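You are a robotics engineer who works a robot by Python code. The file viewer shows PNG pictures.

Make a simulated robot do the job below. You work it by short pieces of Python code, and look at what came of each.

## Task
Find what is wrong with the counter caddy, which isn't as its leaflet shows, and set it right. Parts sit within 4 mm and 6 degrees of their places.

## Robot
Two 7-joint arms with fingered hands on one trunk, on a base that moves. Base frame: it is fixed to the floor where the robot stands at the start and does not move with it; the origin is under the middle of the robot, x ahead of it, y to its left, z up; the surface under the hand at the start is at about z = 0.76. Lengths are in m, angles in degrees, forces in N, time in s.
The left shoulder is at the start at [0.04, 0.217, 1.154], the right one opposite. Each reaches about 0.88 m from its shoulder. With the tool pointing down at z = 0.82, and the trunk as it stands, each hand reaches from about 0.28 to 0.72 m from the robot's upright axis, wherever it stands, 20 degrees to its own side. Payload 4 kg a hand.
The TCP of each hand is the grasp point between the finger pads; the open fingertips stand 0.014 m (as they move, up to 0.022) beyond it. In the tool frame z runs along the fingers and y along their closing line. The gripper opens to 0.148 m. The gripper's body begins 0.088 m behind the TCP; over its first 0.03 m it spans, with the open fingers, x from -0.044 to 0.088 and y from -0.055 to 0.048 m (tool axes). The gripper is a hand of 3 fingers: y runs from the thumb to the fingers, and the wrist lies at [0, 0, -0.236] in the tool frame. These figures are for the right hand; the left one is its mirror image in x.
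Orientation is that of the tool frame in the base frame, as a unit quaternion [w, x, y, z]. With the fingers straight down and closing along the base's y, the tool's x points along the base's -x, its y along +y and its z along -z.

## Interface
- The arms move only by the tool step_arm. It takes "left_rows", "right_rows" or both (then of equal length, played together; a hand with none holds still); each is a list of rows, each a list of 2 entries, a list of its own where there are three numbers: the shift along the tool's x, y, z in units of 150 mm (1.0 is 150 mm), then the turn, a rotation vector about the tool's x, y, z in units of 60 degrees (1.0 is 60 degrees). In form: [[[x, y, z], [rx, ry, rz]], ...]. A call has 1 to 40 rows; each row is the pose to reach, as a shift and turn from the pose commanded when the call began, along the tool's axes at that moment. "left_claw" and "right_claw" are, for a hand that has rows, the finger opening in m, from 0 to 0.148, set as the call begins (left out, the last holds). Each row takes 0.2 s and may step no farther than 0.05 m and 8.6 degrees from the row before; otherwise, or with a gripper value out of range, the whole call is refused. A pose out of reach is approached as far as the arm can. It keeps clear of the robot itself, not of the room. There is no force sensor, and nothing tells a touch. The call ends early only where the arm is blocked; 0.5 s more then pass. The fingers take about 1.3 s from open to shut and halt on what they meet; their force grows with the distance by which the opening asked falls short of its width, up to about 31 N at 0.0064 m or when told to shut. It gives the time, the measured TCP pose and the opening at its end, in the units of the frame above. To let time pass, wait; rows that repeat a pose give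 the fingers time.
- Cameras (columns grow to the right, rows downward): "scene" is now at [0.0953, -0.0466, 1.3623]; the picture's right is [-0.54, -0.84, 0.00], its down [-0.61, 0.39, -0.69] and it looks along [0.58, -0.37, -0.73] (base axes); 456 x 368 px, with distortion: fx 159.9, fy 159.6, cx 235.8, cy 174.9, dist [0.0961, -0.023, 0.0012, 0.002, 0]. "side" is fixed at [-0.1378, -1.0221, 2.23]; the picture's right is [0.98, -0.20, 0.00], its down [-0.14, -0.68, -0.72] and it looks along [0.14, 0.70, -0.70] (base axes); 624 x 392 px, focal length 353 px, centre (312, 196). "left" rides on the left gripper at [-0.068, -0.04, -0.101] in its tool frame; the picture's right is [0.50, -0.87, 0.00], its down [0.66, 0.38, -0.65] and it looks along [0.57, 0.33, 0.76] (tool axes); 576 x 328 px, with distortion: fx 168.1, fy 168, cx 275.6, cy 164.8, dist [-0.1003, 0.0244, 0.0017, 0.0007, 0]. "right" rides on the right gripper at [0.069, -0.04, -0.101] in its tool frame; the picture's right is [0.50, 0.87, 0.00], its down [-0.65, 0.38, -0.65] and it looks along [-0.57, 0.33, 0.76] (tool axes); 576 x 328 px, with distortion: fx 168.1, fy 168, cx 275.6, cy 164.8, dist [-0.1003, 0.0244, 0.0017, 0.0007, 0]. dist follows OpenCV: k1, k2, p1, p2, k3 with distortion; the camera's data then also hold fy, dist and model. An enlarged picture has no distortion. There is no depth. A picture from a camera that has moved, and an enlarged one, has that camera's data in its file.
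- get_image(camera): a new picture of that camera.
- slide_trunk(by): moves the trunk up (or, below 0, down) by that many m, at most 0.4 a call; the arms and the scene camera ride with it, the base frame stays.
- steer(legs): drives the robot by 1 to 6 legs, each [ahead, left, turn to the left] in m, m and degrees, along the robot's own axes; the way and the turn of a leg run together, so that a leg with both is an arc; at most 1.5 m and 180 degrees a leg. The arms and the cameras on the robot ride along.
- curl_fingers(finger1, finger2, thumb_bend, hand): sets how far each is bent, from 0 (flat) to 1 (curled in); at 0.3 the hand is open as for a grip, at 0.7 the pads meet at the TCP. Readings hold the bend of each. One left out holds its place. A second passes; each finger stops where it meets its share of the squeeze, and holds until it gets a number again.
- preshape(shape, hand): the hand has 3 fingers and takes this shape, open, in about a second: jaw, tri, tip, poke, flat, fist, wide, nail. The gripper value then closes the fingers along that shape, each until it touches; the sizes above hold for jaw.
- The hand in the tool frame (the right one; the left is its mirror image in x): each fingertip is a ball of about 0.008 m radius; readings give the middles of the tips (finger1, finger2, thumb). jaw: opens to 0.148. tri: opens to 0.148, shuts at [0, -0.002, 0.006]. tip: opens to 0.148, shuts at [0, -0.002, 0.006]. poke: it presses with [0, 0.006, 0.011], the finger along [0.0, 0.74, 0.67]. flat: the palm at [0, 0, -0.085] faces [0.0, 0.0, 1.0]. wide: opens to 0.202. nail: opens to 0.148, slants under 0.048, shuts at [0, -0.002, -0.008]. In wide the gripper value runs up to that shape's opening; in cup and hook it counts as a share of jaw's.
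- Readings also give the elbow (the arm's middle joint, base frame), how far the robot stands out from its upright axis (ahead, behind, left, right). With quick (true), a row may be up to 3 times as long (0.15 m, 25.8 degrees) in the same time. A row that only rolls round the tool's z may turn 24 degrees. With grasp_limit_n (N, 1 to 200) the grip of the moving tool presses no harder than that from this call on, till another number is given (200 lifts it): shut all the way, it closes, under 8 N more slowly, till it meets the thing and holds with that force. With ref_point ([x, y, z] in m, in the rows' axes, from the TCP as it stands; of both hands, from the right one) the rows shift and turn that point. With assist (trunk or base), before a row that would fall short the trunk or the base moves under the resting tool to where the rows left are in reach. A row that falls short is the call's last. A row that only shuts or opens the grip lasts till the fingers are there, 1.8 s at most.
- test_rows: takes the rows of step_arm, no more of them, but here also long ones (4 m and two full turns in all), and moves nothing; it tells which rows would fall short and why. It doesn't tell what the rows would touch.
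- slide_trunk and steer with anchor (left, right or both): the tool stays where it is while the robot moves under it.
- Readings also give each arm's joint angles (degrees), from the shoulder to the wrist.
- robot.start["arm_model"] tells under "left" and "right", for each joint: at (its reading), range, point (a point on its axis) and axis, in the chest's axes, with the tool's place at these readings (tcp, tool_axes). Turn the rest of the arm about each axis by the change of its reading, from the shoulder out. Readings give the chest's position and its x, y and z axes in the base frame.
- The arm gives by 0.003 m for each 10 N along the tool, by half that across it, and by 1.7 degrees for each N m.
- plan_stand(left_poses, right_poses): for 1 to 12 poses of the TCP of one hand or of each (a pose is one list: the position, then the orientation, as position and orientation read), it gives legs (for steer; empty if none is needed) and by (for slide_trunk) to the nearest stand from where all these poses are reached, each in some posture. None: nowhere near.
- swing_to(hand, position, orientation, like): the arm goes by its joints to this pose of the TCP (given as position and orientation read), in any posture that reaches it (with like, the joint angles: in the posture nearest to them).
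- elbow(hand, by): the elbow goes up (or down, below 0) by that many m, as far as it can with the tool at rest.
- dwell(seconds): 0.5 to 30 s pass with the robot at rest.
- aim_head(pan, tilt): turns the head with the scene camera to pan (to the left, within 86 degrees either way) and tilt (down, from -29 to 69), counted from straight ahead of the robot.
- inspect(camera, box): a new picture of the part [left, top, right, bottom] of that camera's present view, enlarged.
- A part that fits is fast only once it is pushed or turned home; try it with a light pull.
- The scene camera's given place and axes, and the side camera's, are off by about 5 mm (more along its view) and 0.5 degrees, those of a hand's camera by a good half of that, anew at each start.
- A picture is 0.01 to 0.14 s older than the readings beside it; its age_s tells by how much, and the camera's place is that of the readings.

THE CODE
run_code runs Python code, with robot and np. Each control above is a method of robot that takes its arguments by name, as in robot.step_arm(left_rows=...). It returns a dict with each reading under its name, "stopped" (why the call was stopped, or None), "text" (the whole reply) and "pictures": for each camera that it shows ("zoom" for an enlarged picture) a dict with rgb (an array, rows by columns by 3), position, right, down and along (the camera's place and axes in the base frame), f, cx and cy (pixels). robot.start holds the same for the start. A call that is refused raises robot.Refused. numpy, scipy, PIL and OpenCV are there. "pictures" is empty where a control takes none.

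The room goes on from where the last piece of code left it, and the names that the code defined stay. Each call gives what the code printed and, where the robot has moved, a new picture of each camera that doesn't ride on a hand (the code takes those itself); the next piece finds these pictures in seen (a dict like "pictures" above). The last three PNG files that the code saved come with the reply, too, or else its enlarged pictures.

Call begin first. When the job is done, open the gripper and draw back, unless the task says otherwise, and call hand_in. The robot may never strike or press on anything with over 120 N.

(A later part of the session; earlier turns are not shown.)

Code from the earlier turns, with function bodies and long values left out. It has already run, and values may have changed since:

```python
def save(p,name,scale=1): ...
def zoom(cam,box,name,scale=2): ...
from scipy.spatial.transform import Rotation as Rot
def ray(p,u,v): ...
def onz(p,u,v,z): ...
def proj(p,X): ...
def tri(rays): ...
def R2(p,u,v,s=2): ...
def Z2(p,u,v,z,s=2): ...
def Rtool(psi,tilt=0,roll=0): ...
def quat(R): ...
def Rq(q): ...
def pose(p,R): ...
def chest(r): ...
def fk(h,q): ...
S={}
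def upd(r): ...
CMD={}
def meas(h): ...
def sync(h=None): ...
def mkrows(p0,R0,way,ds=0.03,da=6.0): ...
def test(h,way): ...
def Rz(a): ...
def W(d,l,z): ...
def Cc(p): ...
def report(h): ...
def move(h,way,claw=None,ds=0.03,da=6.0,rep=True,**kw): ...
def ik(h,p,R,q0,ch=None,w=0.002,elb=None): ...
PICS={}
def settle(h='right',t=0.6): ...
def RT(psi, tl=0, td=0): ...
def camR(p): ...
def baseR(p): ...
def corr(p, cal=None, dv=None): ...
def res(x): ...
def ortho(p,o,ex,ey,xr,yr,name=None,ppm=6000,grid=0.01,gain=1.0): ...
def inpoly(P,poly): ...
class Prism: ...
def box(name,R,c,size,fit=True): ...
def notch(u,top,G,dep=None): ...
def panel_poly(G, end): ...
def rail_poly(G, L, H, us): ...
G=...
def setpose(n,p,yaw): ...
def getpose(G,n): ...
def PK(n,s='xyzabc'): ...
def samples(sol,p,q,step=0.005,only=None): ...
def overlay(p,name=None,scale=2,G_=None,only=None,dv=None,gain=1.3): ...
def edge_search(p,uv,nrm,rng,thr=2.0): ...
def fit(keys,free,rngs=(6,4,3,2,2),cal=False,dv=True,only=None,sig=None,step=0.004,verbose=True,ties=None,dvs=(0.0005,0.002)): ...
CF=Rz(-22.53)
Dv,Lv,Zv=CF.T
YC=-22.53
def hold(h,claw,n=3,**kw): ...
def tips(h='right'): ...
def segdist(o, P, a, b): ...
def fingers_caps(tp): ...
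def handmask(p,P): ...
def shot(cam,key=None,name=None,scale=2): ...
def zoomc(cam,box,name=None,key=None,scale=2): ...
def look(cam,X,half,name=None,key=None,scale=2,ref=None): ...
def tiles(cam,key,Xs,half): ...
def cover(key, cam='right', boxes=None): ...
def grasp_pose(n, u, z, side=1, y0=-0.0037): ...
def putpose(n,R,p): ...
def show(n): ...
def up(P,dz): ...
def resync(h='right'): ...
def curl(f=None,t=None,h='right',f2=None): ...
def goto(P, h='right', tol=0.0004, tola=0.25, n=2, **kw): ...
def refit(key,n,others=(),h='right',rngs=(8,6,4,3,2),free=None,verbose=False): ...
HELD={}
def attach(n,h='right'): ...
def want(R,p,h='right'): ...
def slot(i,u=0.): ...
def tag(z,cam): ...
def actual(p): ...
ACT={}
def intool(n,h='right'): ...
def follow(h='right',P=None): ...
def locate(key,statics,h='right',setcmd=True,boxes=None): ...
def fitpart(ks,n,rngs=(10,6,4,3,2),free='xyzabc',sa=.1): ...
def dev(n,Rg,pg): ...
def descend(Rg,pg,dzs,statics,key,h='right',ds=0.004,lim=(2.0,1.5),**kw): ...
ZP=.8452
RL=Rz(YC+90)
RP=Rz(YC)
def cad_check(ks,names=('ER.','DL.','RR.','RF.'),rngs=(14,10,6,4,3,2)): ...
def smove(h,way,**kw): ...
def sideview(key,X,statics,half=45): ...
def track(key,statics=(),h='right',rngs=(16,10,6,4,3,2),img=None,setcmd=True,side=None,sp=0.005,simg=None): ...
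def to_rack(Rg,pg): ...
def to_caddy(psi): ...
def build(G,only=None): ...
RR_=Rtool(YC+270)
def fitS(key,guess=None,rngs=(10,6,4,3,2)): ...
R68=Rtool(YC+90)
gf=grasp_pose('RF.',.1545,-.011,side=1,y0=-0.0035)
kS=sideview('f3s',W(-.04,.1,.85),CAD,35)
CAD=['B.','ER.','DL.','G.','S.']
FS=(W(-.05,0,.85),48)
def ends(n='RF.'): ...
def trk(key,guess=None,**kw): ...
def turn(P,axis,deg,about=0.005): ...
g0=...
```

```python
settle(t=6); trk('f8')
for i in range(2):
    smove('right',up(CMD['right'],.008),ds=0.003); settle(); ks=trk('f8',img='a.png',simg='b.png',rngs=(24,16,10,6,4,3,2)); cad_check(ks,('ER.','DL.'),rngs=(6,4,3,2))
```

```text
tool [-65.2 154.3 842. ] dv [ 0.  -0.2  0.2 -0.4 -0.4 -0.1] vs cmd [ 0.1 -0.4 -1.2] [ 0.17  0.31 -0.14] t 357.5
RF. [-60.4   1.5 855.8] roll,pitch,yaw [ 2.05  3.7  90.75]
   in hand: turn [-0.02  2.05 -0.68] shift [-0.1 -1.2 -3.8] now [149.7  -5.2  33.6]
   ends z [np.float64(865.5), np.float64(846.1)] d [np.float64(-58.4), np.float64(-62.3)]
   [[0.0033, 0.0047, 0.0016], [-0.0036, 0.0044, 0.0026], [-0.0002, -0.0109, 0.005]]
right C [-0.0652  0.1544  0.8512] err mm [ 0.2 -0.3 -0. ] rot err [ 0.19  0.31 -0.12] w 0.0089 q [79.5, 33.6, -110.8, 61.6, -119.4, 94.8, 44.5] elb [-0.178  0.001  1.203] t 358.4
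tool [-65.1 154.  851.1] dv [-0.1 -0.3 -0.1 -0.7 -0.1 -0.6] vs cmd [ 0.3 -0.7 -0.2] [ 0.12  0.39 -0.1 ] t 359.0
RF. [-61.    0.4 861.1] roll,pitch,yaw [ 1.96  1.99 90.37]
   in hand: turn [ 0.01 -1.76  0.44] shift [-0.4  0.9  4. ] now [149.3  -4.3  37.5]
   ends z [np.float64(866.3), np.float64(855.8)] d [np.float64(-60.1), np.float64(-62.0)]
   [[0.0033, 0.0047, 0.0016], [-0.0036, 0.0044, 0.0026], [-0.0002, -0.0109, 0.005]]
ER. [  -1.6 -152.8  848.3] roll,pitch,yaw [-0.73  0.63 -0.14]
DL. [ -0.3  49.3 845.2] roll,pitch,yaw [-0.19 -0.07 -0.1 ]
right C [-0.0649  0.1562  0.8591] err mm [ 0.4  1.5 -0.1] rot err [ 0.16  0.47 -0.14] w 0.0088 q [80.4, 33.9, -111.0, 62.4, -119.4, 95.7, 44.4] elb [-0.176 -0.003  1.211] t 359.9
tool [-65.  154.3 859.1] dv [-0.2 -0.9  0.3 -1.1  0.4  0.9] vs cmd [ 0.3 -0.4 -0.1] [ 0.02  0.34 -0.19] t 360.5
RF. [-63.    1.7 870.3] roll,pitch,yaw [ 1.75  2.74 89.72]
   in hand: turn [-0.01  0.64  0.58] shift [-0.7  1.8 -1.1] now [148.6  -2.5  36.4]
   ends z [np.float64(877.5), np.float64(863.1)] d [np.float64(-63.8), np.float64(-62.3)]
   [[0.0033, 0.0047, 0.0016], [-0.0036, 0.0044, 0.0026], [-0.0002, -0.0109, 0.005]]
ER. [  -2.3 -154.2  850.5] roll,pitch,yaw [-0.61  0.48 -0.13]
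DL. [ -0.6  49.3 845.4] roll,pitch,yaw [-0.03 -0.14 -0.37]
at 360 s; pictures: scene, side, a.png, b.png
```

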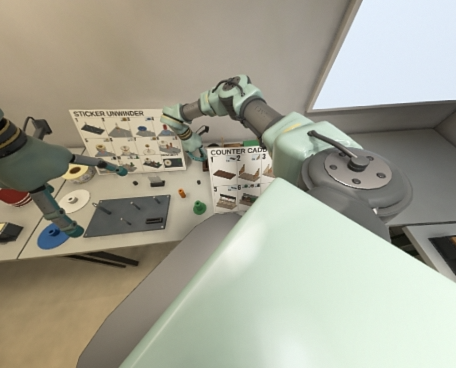

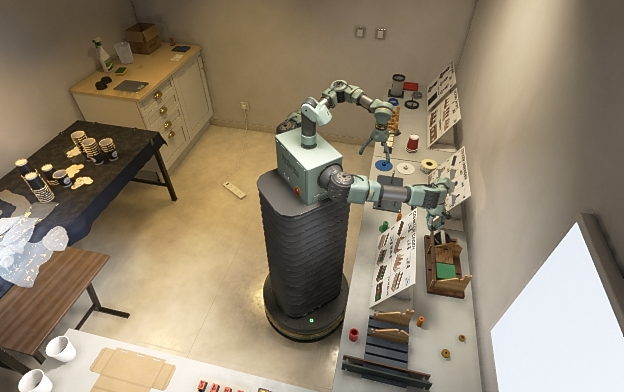

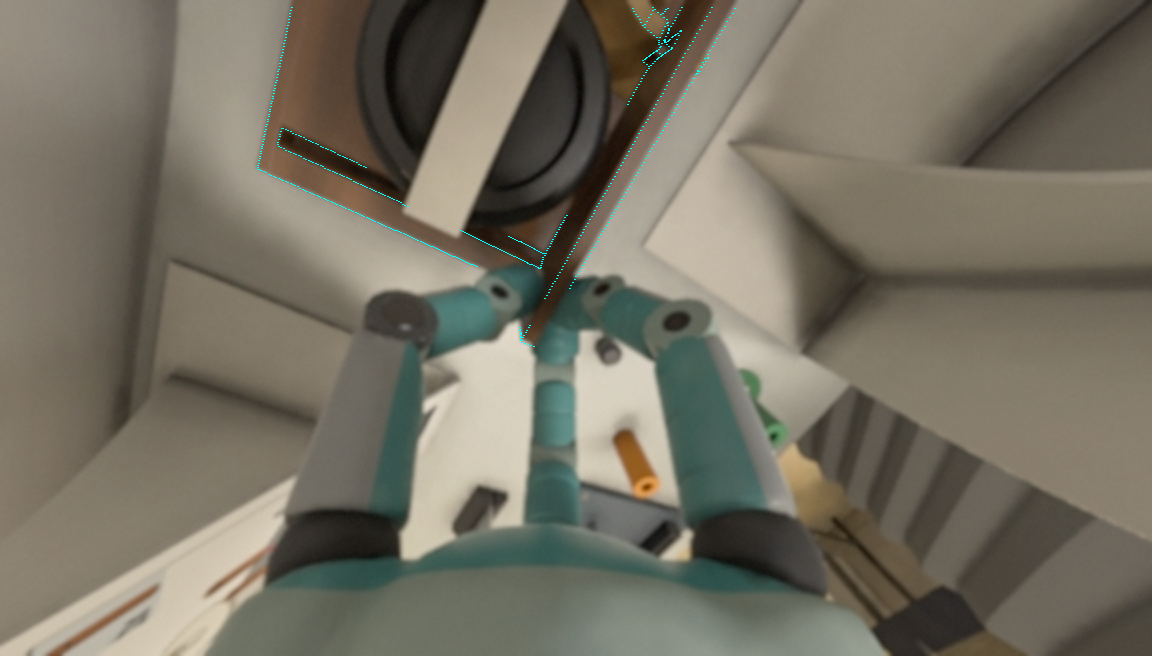

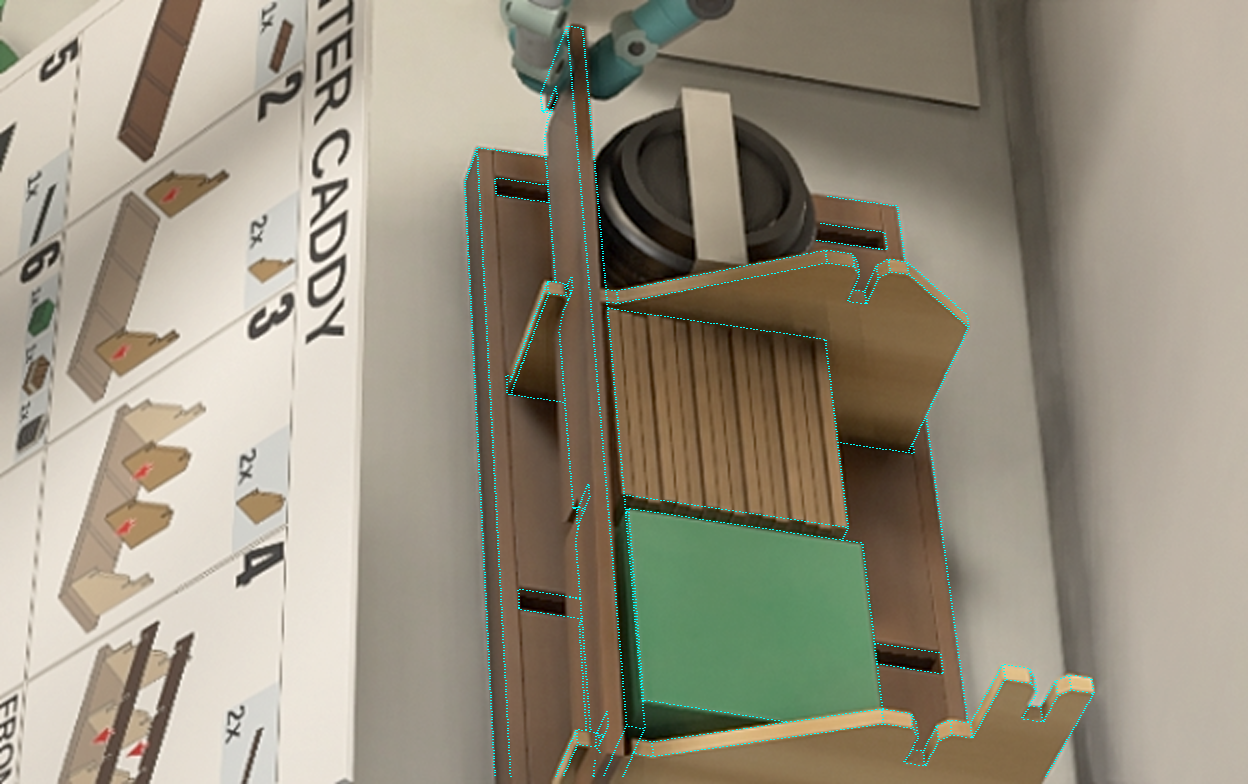

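```python
putpose('ER.',RP,W(0,-.1505,ZP)); FS=(W(-.05,-.02,.85),58)
ks=locate('f9',CAD,setcmd=False); kS=sideview('f9s',FS[0],CAD,FS[1]); kS2=sideview('f9t',W(-.05,-.14,.86),CAD,28)
R0,p0=getpose(G,'RF.'); piv=p0+R0@[.153,0,-.011]
for b in [0,2,4,6]:
    R=Rot.from_euler('ZYX',[YC+90,b,2],degrees=True).as_matrix(); putpose('RF.',R,piv-R@[.153,0,-.011])
    fit(ks+[kS,kS2],PK('RF.'),rngs=(10,6,4,3,2),dv=False,only=['RF.']); show('RF.'); ends()
overlay(PICS[kS],'a.png'); overlay(PICS[kS2],'b.png')
```

```text
tool [-65.1 154.3 859.1] dv [-0.3 -0.8  0.3 -1.4  0.2  0.6] vs cmd [ 0.2 -0.4 -0.1] [ 0.01  0.32 -0.21] t 360.5
n 417 median px 0.69
{'RF.x': np.float64(644.04), 'RF.y': np.float64(-138.18), 'RF.z': np.float64(869.68), 'RF.a': np.float64(3.47), 'RF.b': np.float64(1.88), 'RF.c': np.float64(66.71)}
RF. [-63.7   0.4 869.7] roll,pitch,yaw [ 3.47  1.88 89.24]
   ends z [np.float64(874.6), np.float64(864.8)] d [np.float64(-65.7), np.float64(-61.7)]
n 442 median px 0.67
{'RF.x': np.float64(645.4), 'RF.y': np.float64(-136.69), 'RF.z': np.float64(871.05), 'RF.a': np.float64(1.71), 'RF.b': np.float64(2.96), 'RF.c': np.float64(67.17)}
RF. [-63.    2.3 871.1] roll,pitch,yaw [ 1.71  2.96 89.7 ]
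   ends z [np.float64(878.8), np.float64(863.3)] d [np.float64(-63.8), np.float64(-62.2)]
n 439 median px 0.65
{'RF.x': np.float64(645.43), 'RF.y': np.float64(-136.54), 'RF.z': np.float64(871.13), 'RF.a': np.float64(1.71), 'RF.b': np.float64(3.01), 'RF.c': np.float64(67.16)}
RF. [-63.    2.4 871.1] roll,pitch,yaw [ 1.71  3.01 89.69]
   ends z [np.float64(879.0), np.float64(863.3)] d [np.float64(-63.8), np.float64(-62.2)]
n 386 median px 0.71
{'RF.x': np.float64(648.06), 'RF.y': np.float64(-134.24), 'RF.z': np.float64(876.99), 'RF.a': np.float64(2.07), 'RF.b': np.float64(5.3), 'RF.c': np.float64(67.68)}
RF. [-61.5   5.5 877. ] roll,pitch,yaw [ 2.07  5.3  90.21]
   ends z [np.float64(890.8), np.float64(863.1)] d [np.float64(-60.9), np.float64(-62.0)]
at 360 s; pictures: a.png, b.png
```

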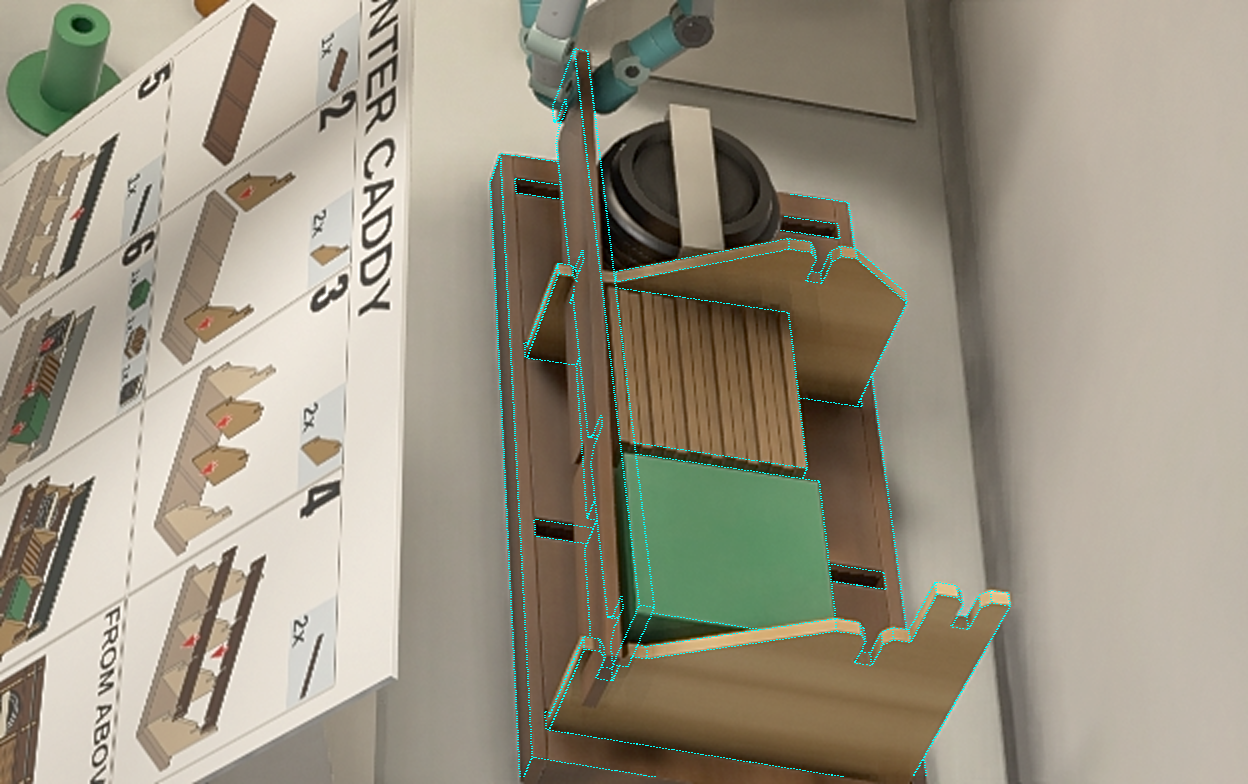

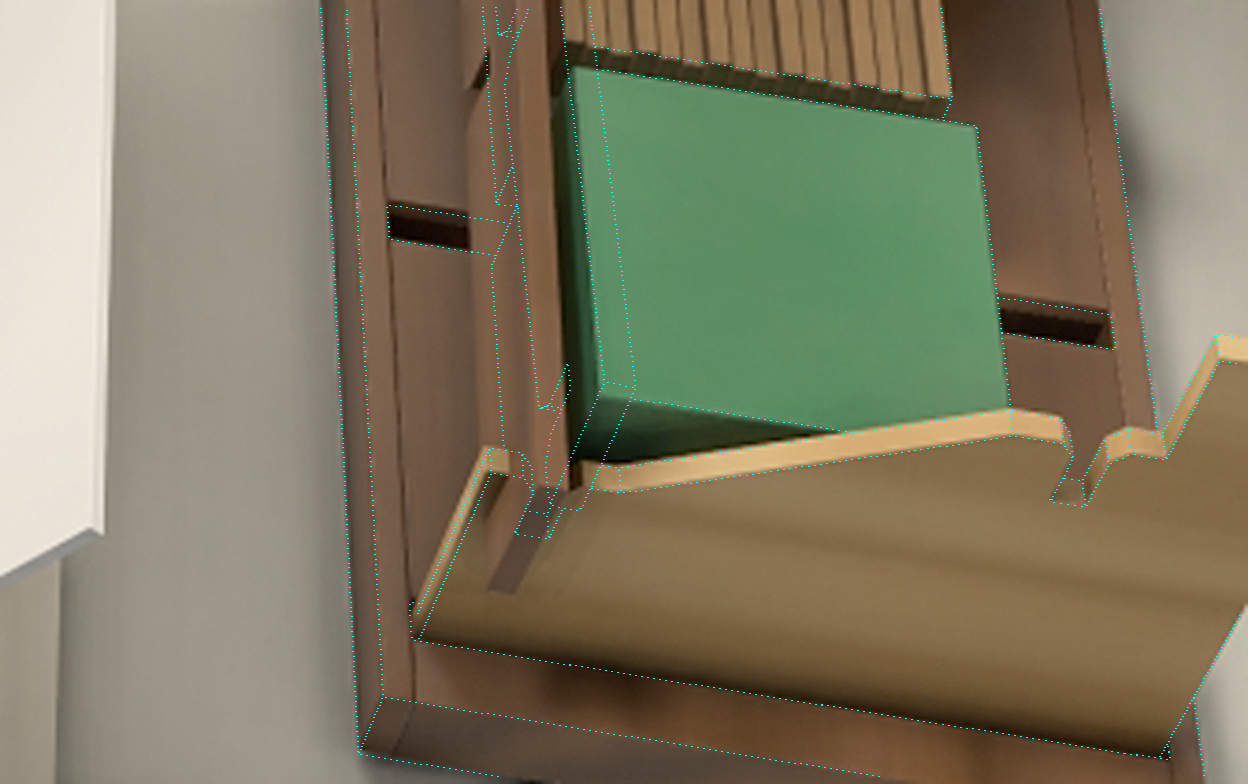

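```python
def onplane(p,u,v,n,c,s=2):
    o,d=R2(corr(p,None,p.get('dv')),u,v,s); return o+d*((c-o)@n)/(d@n)
for uv in [(552,490),(501,590)]:
    print(Cc(onplane(PICS[kS2],*uv,Dv,W(-.062,0,0)))*1000, Cc(onplane(PICS[kS2],*uv,Lv,W(0,-.1665,0)))*1000)
for b in [-2,-1,0]:
    R=Rot.from_euler('ZYX',[YC+90,b,2],degrees=True).as_matrix(); putpose('RF.',R,piv-R@[.153,0,-.011])
    fit(ks+[kS,kS2],PK('RF.'),rngs=(8,6,4,3,2),dv=False,only=['RF.']); show('RF.'); ends()
overlay(PICS[kS],'a.png'); overlay(PICS[kS2],'b.png')
```

```text
[ -62.     -154.5986  844.2323] [ -66.796  -166.5     861.4665]
[ -62.     -151.6018  801.7835] [ -67.985 -166.5    823.948]
n 500 median px 0.25
{'RF.x': np.float64(643.07), 'RF.y': np.float64(-138.89), 'RF.z': np.float64(865.16), 'RF.a': np.float64(1.69), 'RF.b': np.float64(-0.26), 'RF.c': np.float64(66.46)}
RF. [-64.3  -0.7 865.2] roll,pitch,yaw [ 1.69 -0.26 88.99]
   ends z [np.float64(864.5), np.float64(865.8)] d [np.float64(-66.9), np.float64(-61.7)]
n 500 median px 0.25
{'RF.x': np.float64(643.07), 'RF.y': np.float64(-138.89), 'RF.z': np.float64(865.16), 'RF.a': np.float64(1.68), 'RF.b': np.float64(-0.26), 'RF.c': np.float64(66.46)}
RF. [-64.3  -0.7 865.2] roll,pitch,yaw [ 1.68 -0.26 88.99]
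   ends z [np.float64(864.5), np.float64(865.9)] d [np.float64(-66.9), np.float64(-61.7)]
n 417 median px 0.63
{'RF.x': np.float64(644.45), 'RF.y': np.float64(-137.1), 'RF.z': np.float64(869.59), 'RF.a': np.float64(2.05), 'RF.b': np.float64(2.04), 'RF.c': np.float64(66.7)}
RF. [-63.7   1.5 869.6] roll,pitch,yaw [ 2.05  2.04 89.23]
   ends z [np.float64(874.9), np.float64(864.3)] d [np.float64(-65.7), np.float64(-61.7)]
at 360 s; pictures: a.png, b.png
```

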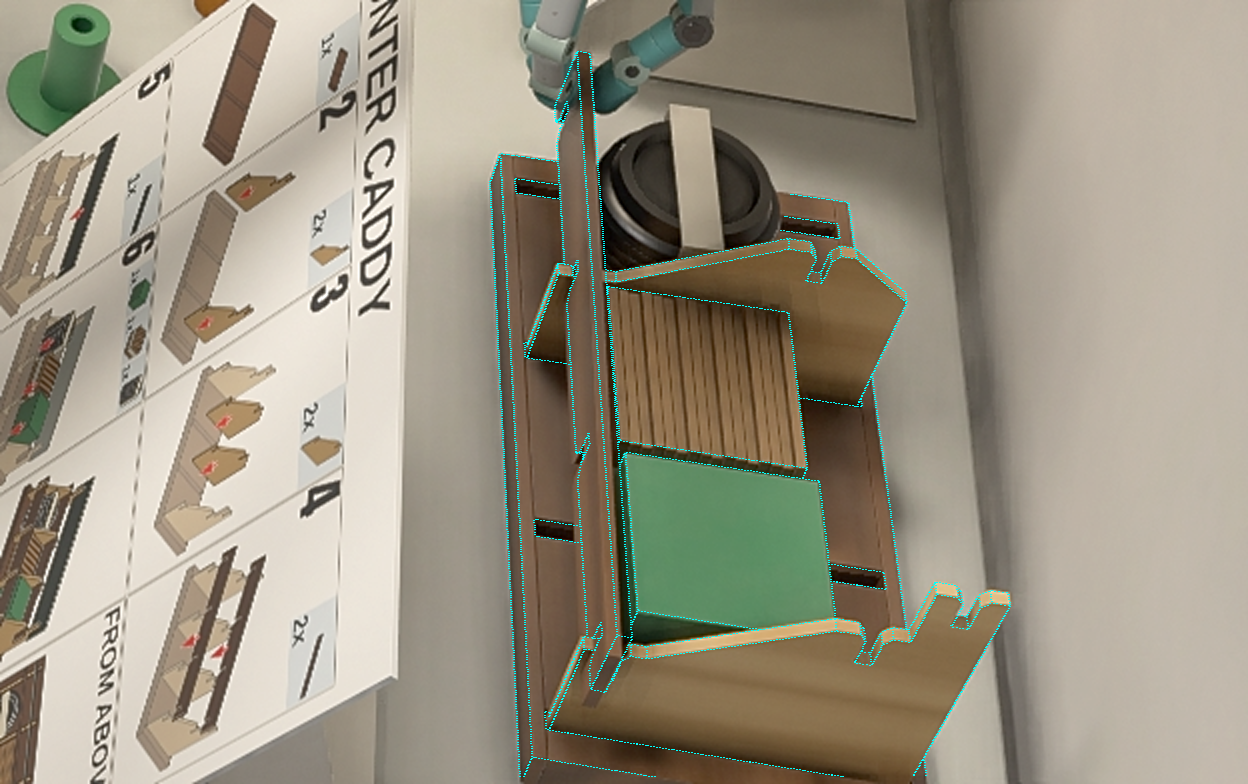

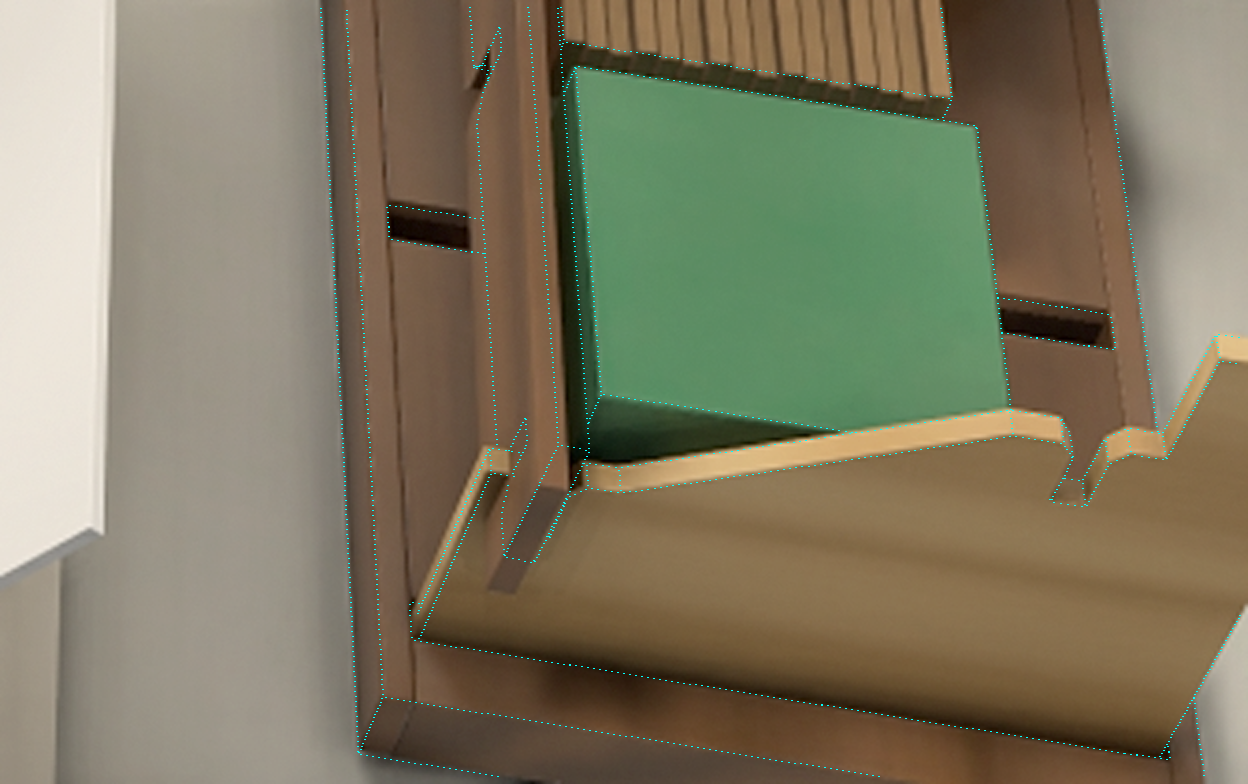

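```python
def score(keys,n):
    sol=build(G); tot=0;cnt=0
    for k in keys:
        p=PICS[k]; q=corr(p,None,p.get('dv')); I,P=samples(sol,p,q,0.004,[n])
        if len(P)<3: continue
        s=[x for x in sol if x.name==n][0]; e=s.V[I[:,2].astype(int)]-s.V[I[:,1].astype(int)]; e/=np.linalg.norm(e,axis=1)[:,None]
        uv=proj(q,P); tg=proj(q,P+e*1e-4)-uv; tg/=np.linalg.norm(tg,axis=1)[:,None]
        off,ok,w=edge_search(p,uv,np.stack([-tg[:,1],tg[:,0]],1),2); tot+=(ok*w*np.exp(-off**2)).sum(); cnt+=len(P)
    return tot/cnt
def multifit(keys,n,guesses,rngs=(6,4,3,2)):
    best=None
    for g in guesses:
        putpose(n,*g); fit(keys,PK(n),rngs=rngs,dv=False,only=[n],verbose=False); s=score(keys,n)
        if best is None or s>best[0]: best=(s,getpose(G,n))
    putpose(n,*best[1]); print('score',round(best[0],3),end=' '); show(n)
def trk2(key,bs=(-2,-1,0,1,2),cs=(-1,0,1)):
    ks=locate(key,CAD,setcmd=False); follow(); ks+=[sideview(key+'s',FS[0],CAD,FS[1]),sideview(key+'t',W(-.05,-.14,.86),CAD,28)]
    R0,p0=getpose(G,'RF.'); piv=p0+R0@[.153,0,-.011]; gs=[]
    for b in bs:
        for c in cs:
            R=Rz(c)@R0@Rot.from_euler('y',b,degrees=True).as_matrix(); gs.append((R,piv-R@[.153,0,-.011]))
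    multifit(ks,'RF.',gs); ends(); attach('RF.'); overlay(PICS[key+'s'],'a.png'); overlay(PICS[key+'t'],'b.png'); return ks
putpose('RF.',Rot.from_euler('ZYX',[66.46,-.26,1.68],degrees=True).as_matrix(),[.64307,-.13889,.86516]); attach('RF.')
P=up(turn(CMD['right'],Dv,-1.5),.003); smove('right',P,ds=0.002,da=1,rep=False)
P=turn(P,Zv,1.0); P=(P[0]-Dv*.0095,P[1]); smove('right',P,ds=0.002,da=1); settle()
ks=trk2('f10')
```

```text
right C [-0.0738  0.1547  0.8628] err mm [ 1.  -0.1  0.6] rot err [-0.06 -0.06 -0.29] w 0.0088 q [81.3, 33.6, -112.2, 65.0, -120.5, 97.1, 45.7] elb [-0.178 -0.     1.216] t 362.8
tool [-74.3 153.4 862. ] dv [-0.6 -0.2 -0.1 -0.7  0.6 -0. ] vs cmd [ 0.6 -1.4 -0.1] [ 0.01  0.15 -0.2 ] t 363.4
score 0.809 RF. [-70.6  -0.9 870.9] roll,pitch,yaw [ 1.39  1.08 90.13]
   ends z [np.float64(873.8), np.float64(868.1)] d [np.float64(-70.3), np.float64(-71.0)]
at 363 s; pictures: scene, side, a.png, b.png
```

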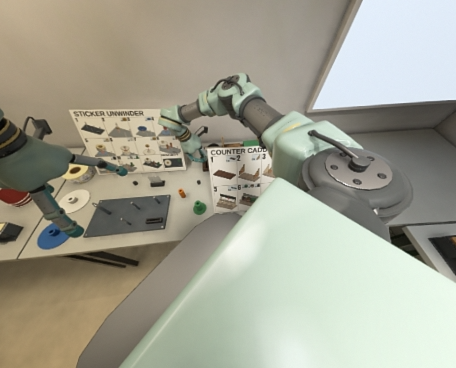

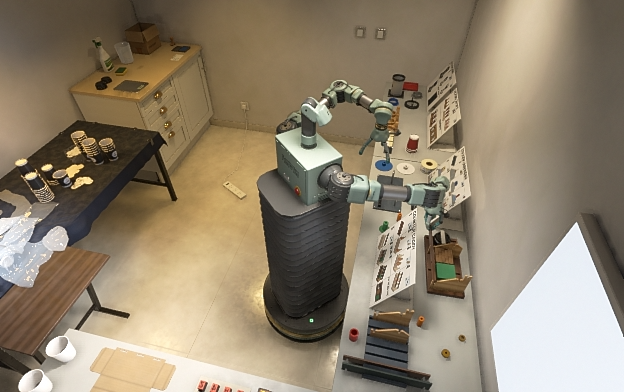

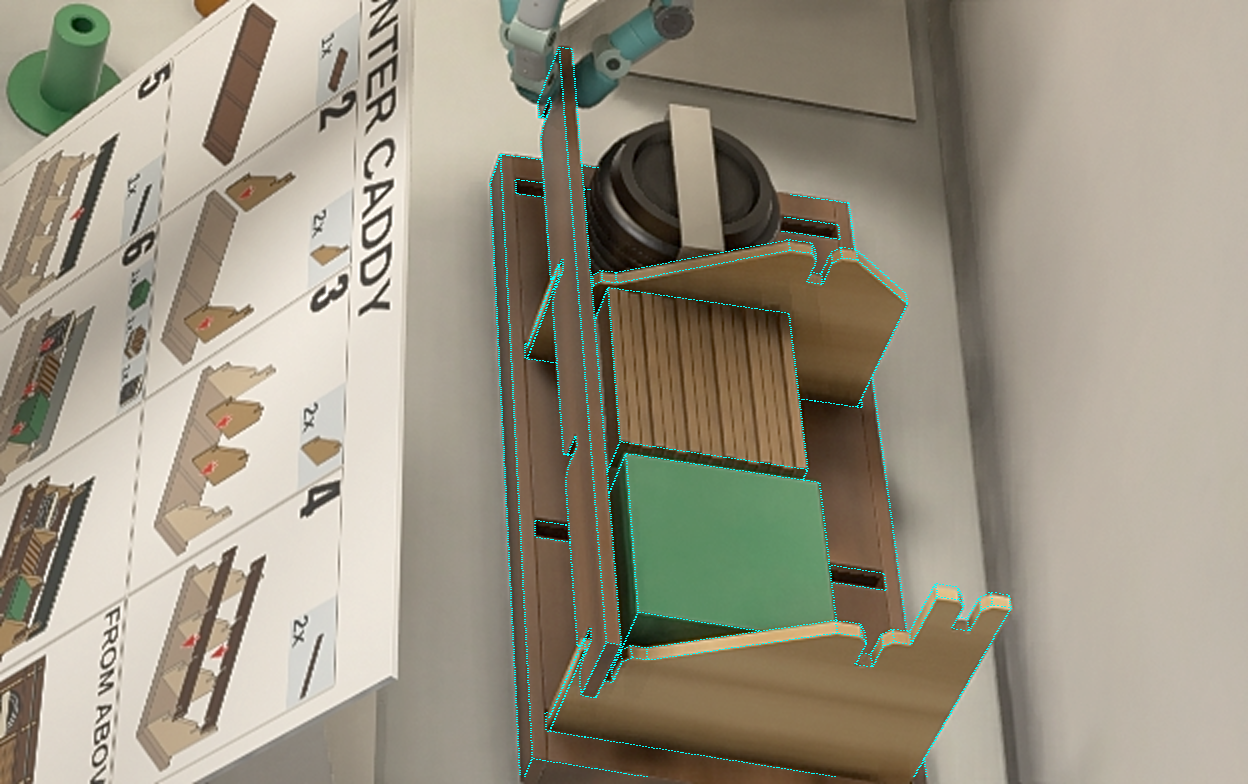

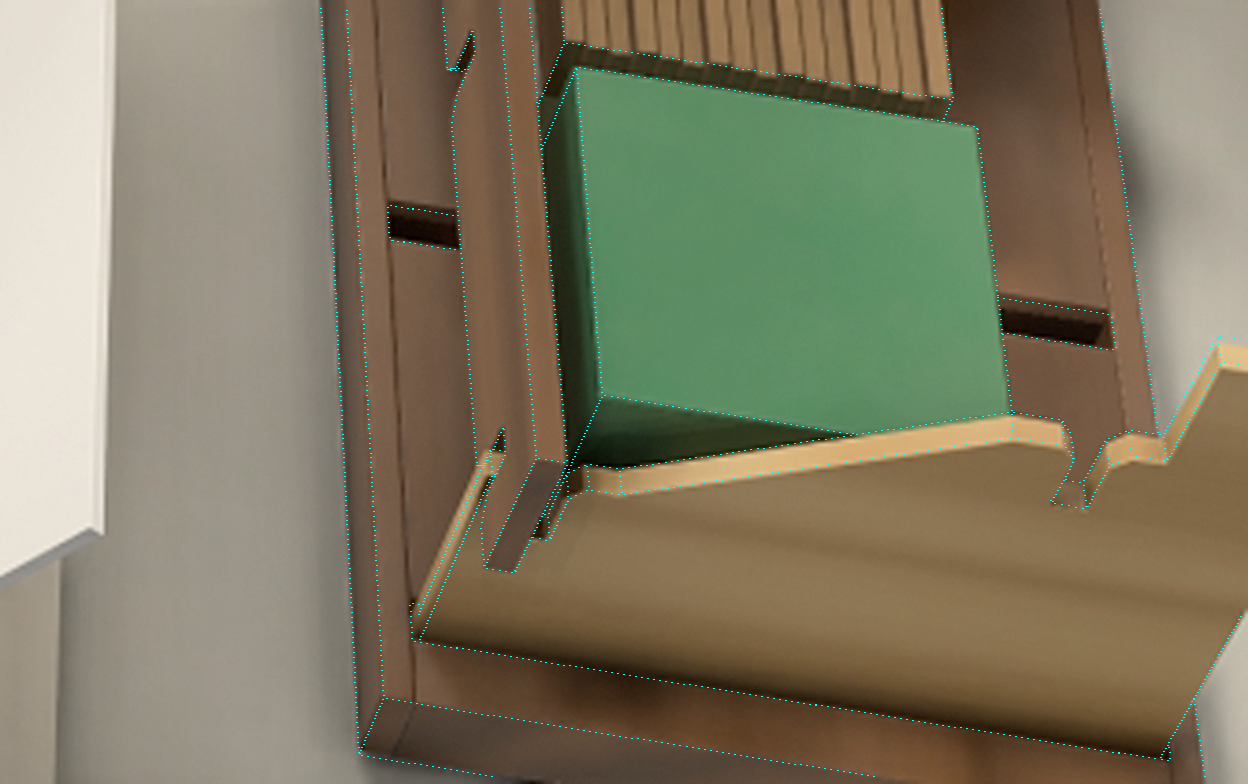

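```python
P=up(turn(CMD['right'],Dv,1.2),-.0035); smove('right',P,ds=0.001,da=.5); settle()
ks=trk2('f11',bs=(-1,0,1),cs=(0,))
g0=getpose(G,'RF.')
P=turn(CMD['right'],Dv,10); smove('right',P,ds=0.001,da=1); settle()
putpose('RF.',*g0); ACT['right']=meas('right'); attach('RF.')
ks=trk2('f12',bs=(-1,0,1),cs=(0,))
```

```text
right C [-0.0753  0.1556  0.8577] err mm [-0.4  0.8 -1. ] rot err [ 0.03  0.22 -0.2 ] w 0.0088 q [80.7, 34.3, -111.4, 65.6, -120.3, 95.9, 46.3] elb [-0.174 -0.005  1.213] t 364.6
tool [-74.9 154.1 858.5] dv [-0.1 -0.7  0.4 -1.2 -0.2  0.1] vs cmd [ 0.  -0.6 -0.2] [ 0.07  0.22 -0.17] t 365.2
score 0.797 RF. [-71.6  -0.5 864.5] roll,pitch,yaw [ 1.44 -0.1  89.97]
   ends z [np.float64(864.2), np.float64(864.7)] d [np.float64(-71.6), np.float64(-71.5)]
right C [-0.0743  0.1523  0.8585] err mm [ 0.5 -1.6 -0.4] rot err [-0.07  0.38 -0.15] w 0.0088 q [79.1, 42.1, -105.8, 74.2, -119.8, 87.5, 50.7] elb [-0.17  -0.052  1.213] t 367.4
tool [-74.8 152.9 858.8] dv [-0.7  0.   0.3 -0.5  0.6 -0.8] vs cmd [ 0.  -1.  -0.1] [ 0.02  0.43 -0.08] t 368.0
score 0.817 RF. [-71.6  -0.5 864.4] roll,pitch,yaw [ 1.76 -0.18 89.97]
   ends z [np.float64(864.0), np.float64(864.9)] d [np.float64(-71.7), np.float64(-71.5)]
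at 368 s; pictures: scene, side, a.png, b.png
```

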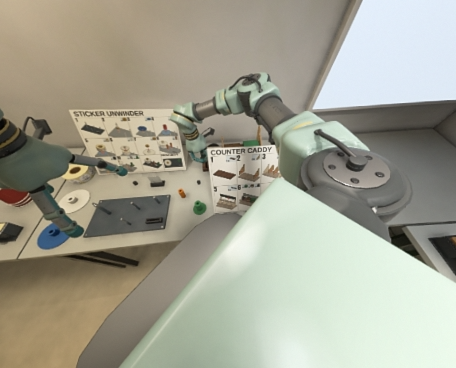

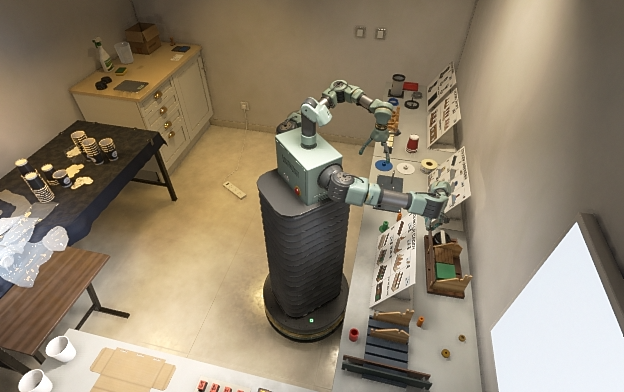

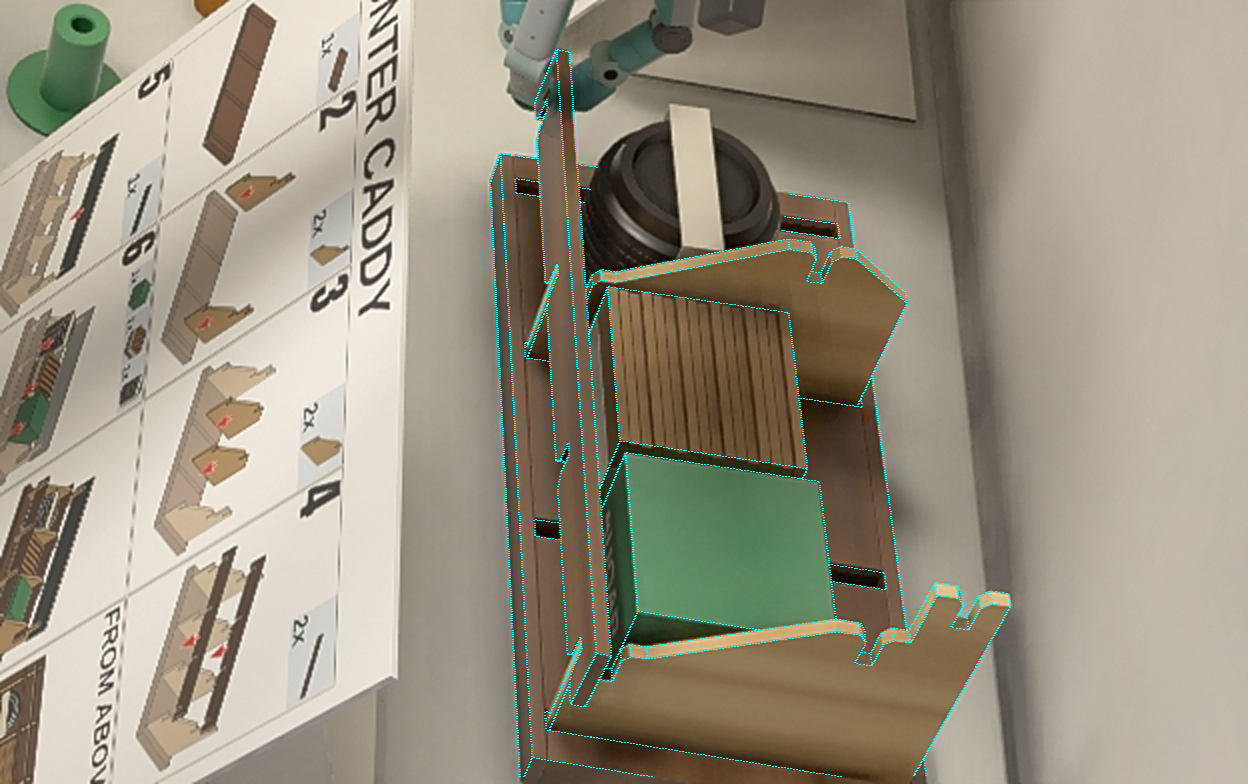

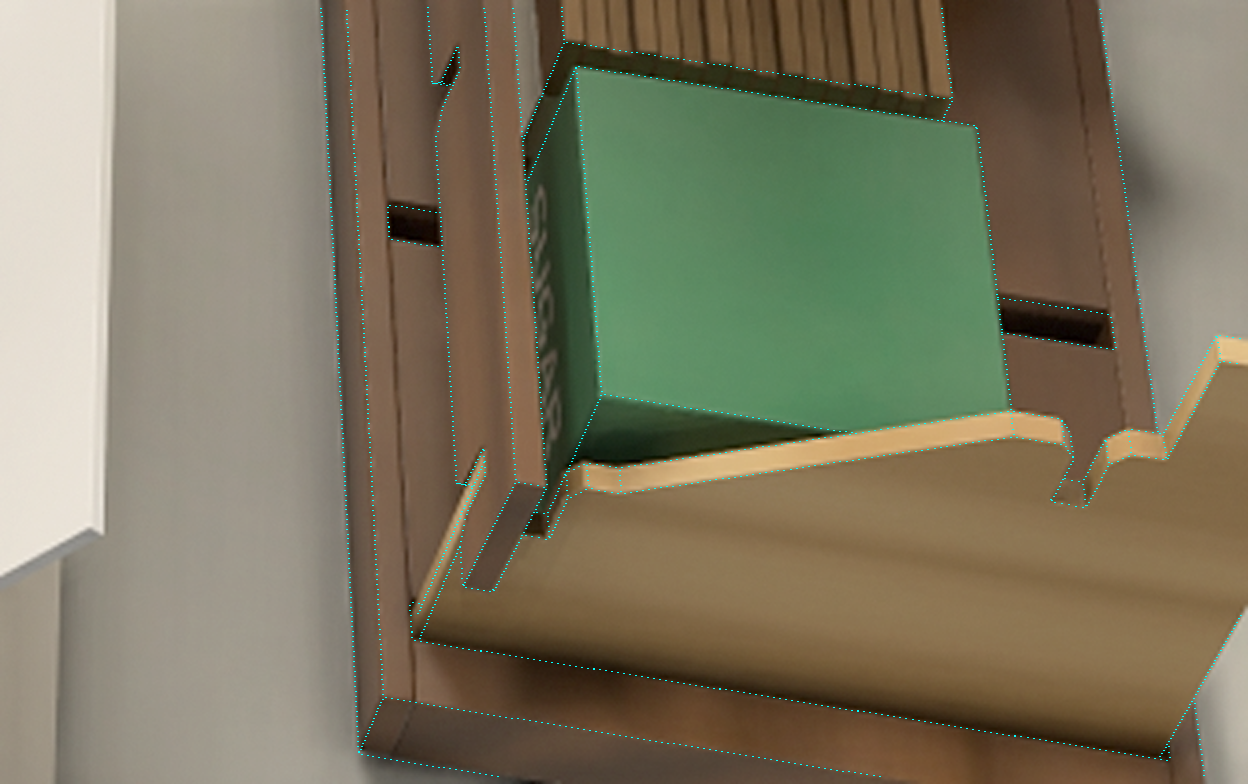

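```python
hold('right',0.0,n=4,grasp_limit_n=6); tips()
hold('right',0.024,n=3); HELD.pop('right'); tips()
move('right',up(CMD['right'],.03),ds=0.006,rep=False)
smove('right',[(W(-.06,.12,.95),R68)],ds=0.015); settle()
ks=locate('f13',CAD); ks+=[sideview('f13s',FS[0],CAD,FS[1]),sideview('f13t',W(-.05,-.14,.86),CAD,28)]
multifit(ks,'RF.',[getpose(G,'RF.')]); ends(); overlay(PICS['f13s'],'a.png')
```

```text
0.0084 [0.72, 0.71, 0.68] [[0.0041, 0.0052, 0.0036], [-0.0053, 0.0055, 0.0028], [-0.0003, -0.0116, 0.0059]]
0.0247 [0.64, 0.63, 0.63] [[0.0175, 0.0099, 0.0042], [-0.0176, 0.0102, 0.0057], [-0.0001, -0.0193, 0.0056]]
right C [-0.06    0.1202  0.9495] err mm [ 0.   0.2 -0.5] rot err [ 0.13  0.19 -0.22] w 0.0247 q [87.5, 55.4, -102.2, 86.6, -117.1, 90.1, 47.6] elb [-0.169 -0.132  1.257] t 373.7
tool [-60.3 118.7 950.1] dv [-0.5 -0.4  0.  -0.9  0.5 -1.4] vs cmd [-0.3 -1.3  0.1] [-0.02  0.26 -0.31] t 374.3
score 0.806 RF. [-71.8  -1.  864.8] roll,pitch,yaw [ 0.06  0.26 89.69]
   ends z [np.float64(865.5), np.float64(864.1)] d [np.float64(-72.6), np.float64(-70.9)]
at 374 s; pictures: scene, side, a.png
```

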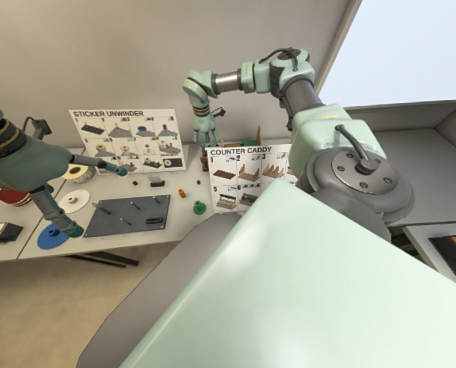

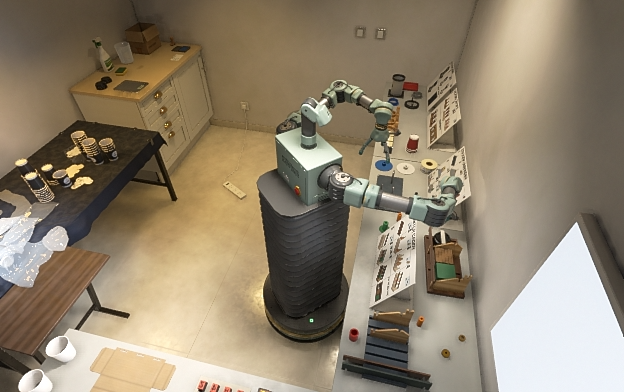

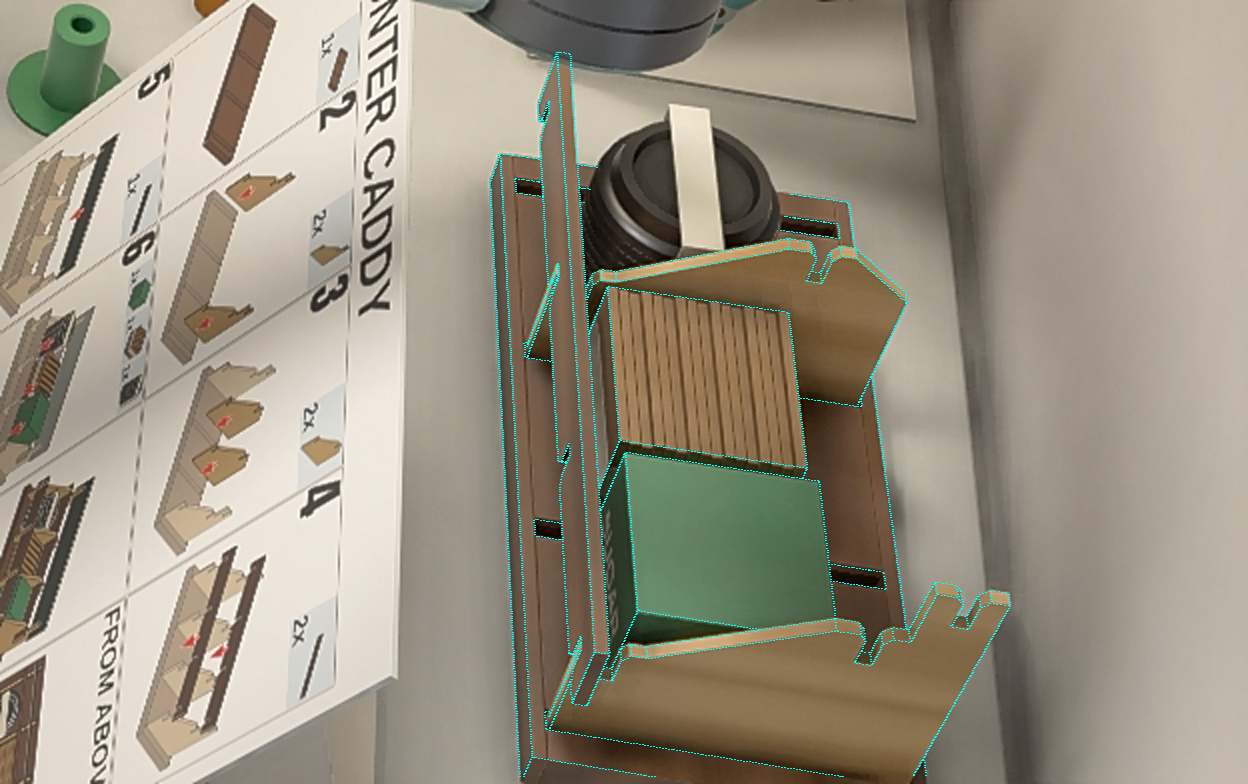

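```python
smove('right',[(W(-.05,.05,.96),Rtool(160))],ds=0.02,da=6,rep=False)
smove('right',[(W(-.068,0,.91),RR_)],ds=0.02,da=6); settle()
ks=locate('f14',CAD); ks+=[sideview('f14s',FS[0],CAD,FS[1])]; multifit(ks,'RF.',[getpose(G,'RF.')]); ends()
R,p=getpose(G,'RF.'); c=np.degrees(G['RF.c']); putpose('RF.',Rz(c),[p[0],p[1],.8648])
gf=grasp_pose('RF.',0,-.008,side=-1,y0=-0.0035)
smove('right',up(gf,.012),ds=0.01); settle(); ks=locate('f15',CAD)
smove('right',gf,ds=0.004); settle(); ks=locate('f16',CAD); tips()
hold('right',0.0,n=5,grasp_limit_n=15); tips()
ks=locate('f17',CAD); attach('RF.'); track('f17',CAD,side=FS,sp=.001,img='a.png',simg='b.png')
```

```text
right C [-0.0662  0.0015  0.9081] err mm [ 1.8  1.5 -1.9] rot err [0.03 0.25 0.2 ] w 0.0247 q [92.9, 69.6, -118.0, 95.3, -112.9, 76.2, -133.2] elb [-0.191 -0.223  1.265] t 381.3
tool [-66.2   0.5 909.7] dv [-0.4  0.1  0.5 -1.5  0.9 -0.3] vs cmd [ 1.8  0.5 -0.3] [-0.09  0.21  0.09] t 381.9
score 0.629 RF. [-71.4  -0.7 864.1] roll,pitch,yaw [ 0.02  0.02 89.68]
   ends z [np.float64(864.2), np.float64(864.1)] d [np.float64(-72.3), np.float64(-70.6)]
right C [-0.0688 -0.      0.8753] err mm [-0.8  0.7  0.5] rot err [-0.22 -0.13  0.26] w 0.0247 q [87.6, 68.1, -117.8, 93.5, -113.0, 70.6, -130.3] elb [-0.191 -0.216  1.254] t 383.1
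tool [-68.6  -0.6 875.6] dv [-0.4 -0.   0.3 -0.4  1.4  0.6] vs cmd [-0.7  0.1  0.8] [-0.19 -0.08  0.36] t 383.7
right C [-0.067   0.0007  0.8621] err mm [ 0.9  1.4 -0.7] rot err [ 0.38 -0.26 -0.15] w 0.0247 q [85.5, 67.6, -117.3, 92.0, -112.2, 68.1, -129.7] elb [-0.187 -0.213  1.249] t 384.8
tool [-67.2  -0.8 863. ] dv [-0.9 -0.5  1.1 -1.5  1.9  1. ] vs cmd [ 0.7 -0.   0.2] [ 0.26 -0.16 -0.12] t 385.4
0.0247 [0.64, 0.63, 0.63] [[0.0175, 0.0099, 0.0042], [-0.0176, 0.0102, 0.0057], [-0.0001, -0.0193, 0.0056]]
0.0066 [0.71, 0.71, 0.67] [[0.005, 0.0037, 0.0055], [-0.0053, 0.0039, 0.0054], [-0.0004, -0.0126, 0.0063]]
tool [-67.2  -1.  862.7] dv [-0.9 -0.6  0.9 -1.4  2.1  0.7] vs cmd [ 0.  -0.2 -0.3] [-0.    0.01 -0.03] t 387.0
tool [-67.2  -0.9 862.7] dv [-1.  -0.5  0.9 -1.4  2.   0.8] vs cmd [-0.  0.  0.] [ 0. -0.  0.] t 387.0
RF. [-72.4  -0.7 864.6] roll,pitch,yaw [-2.29  0.63 89.41]
   in hand: turn [-2.29 -0.63  0.25] shift [-0.  -1.   0.2] now [ 0.2 -5.2 -1.9]
at 387 s; pictures: scene, side, a.png, b.png
```

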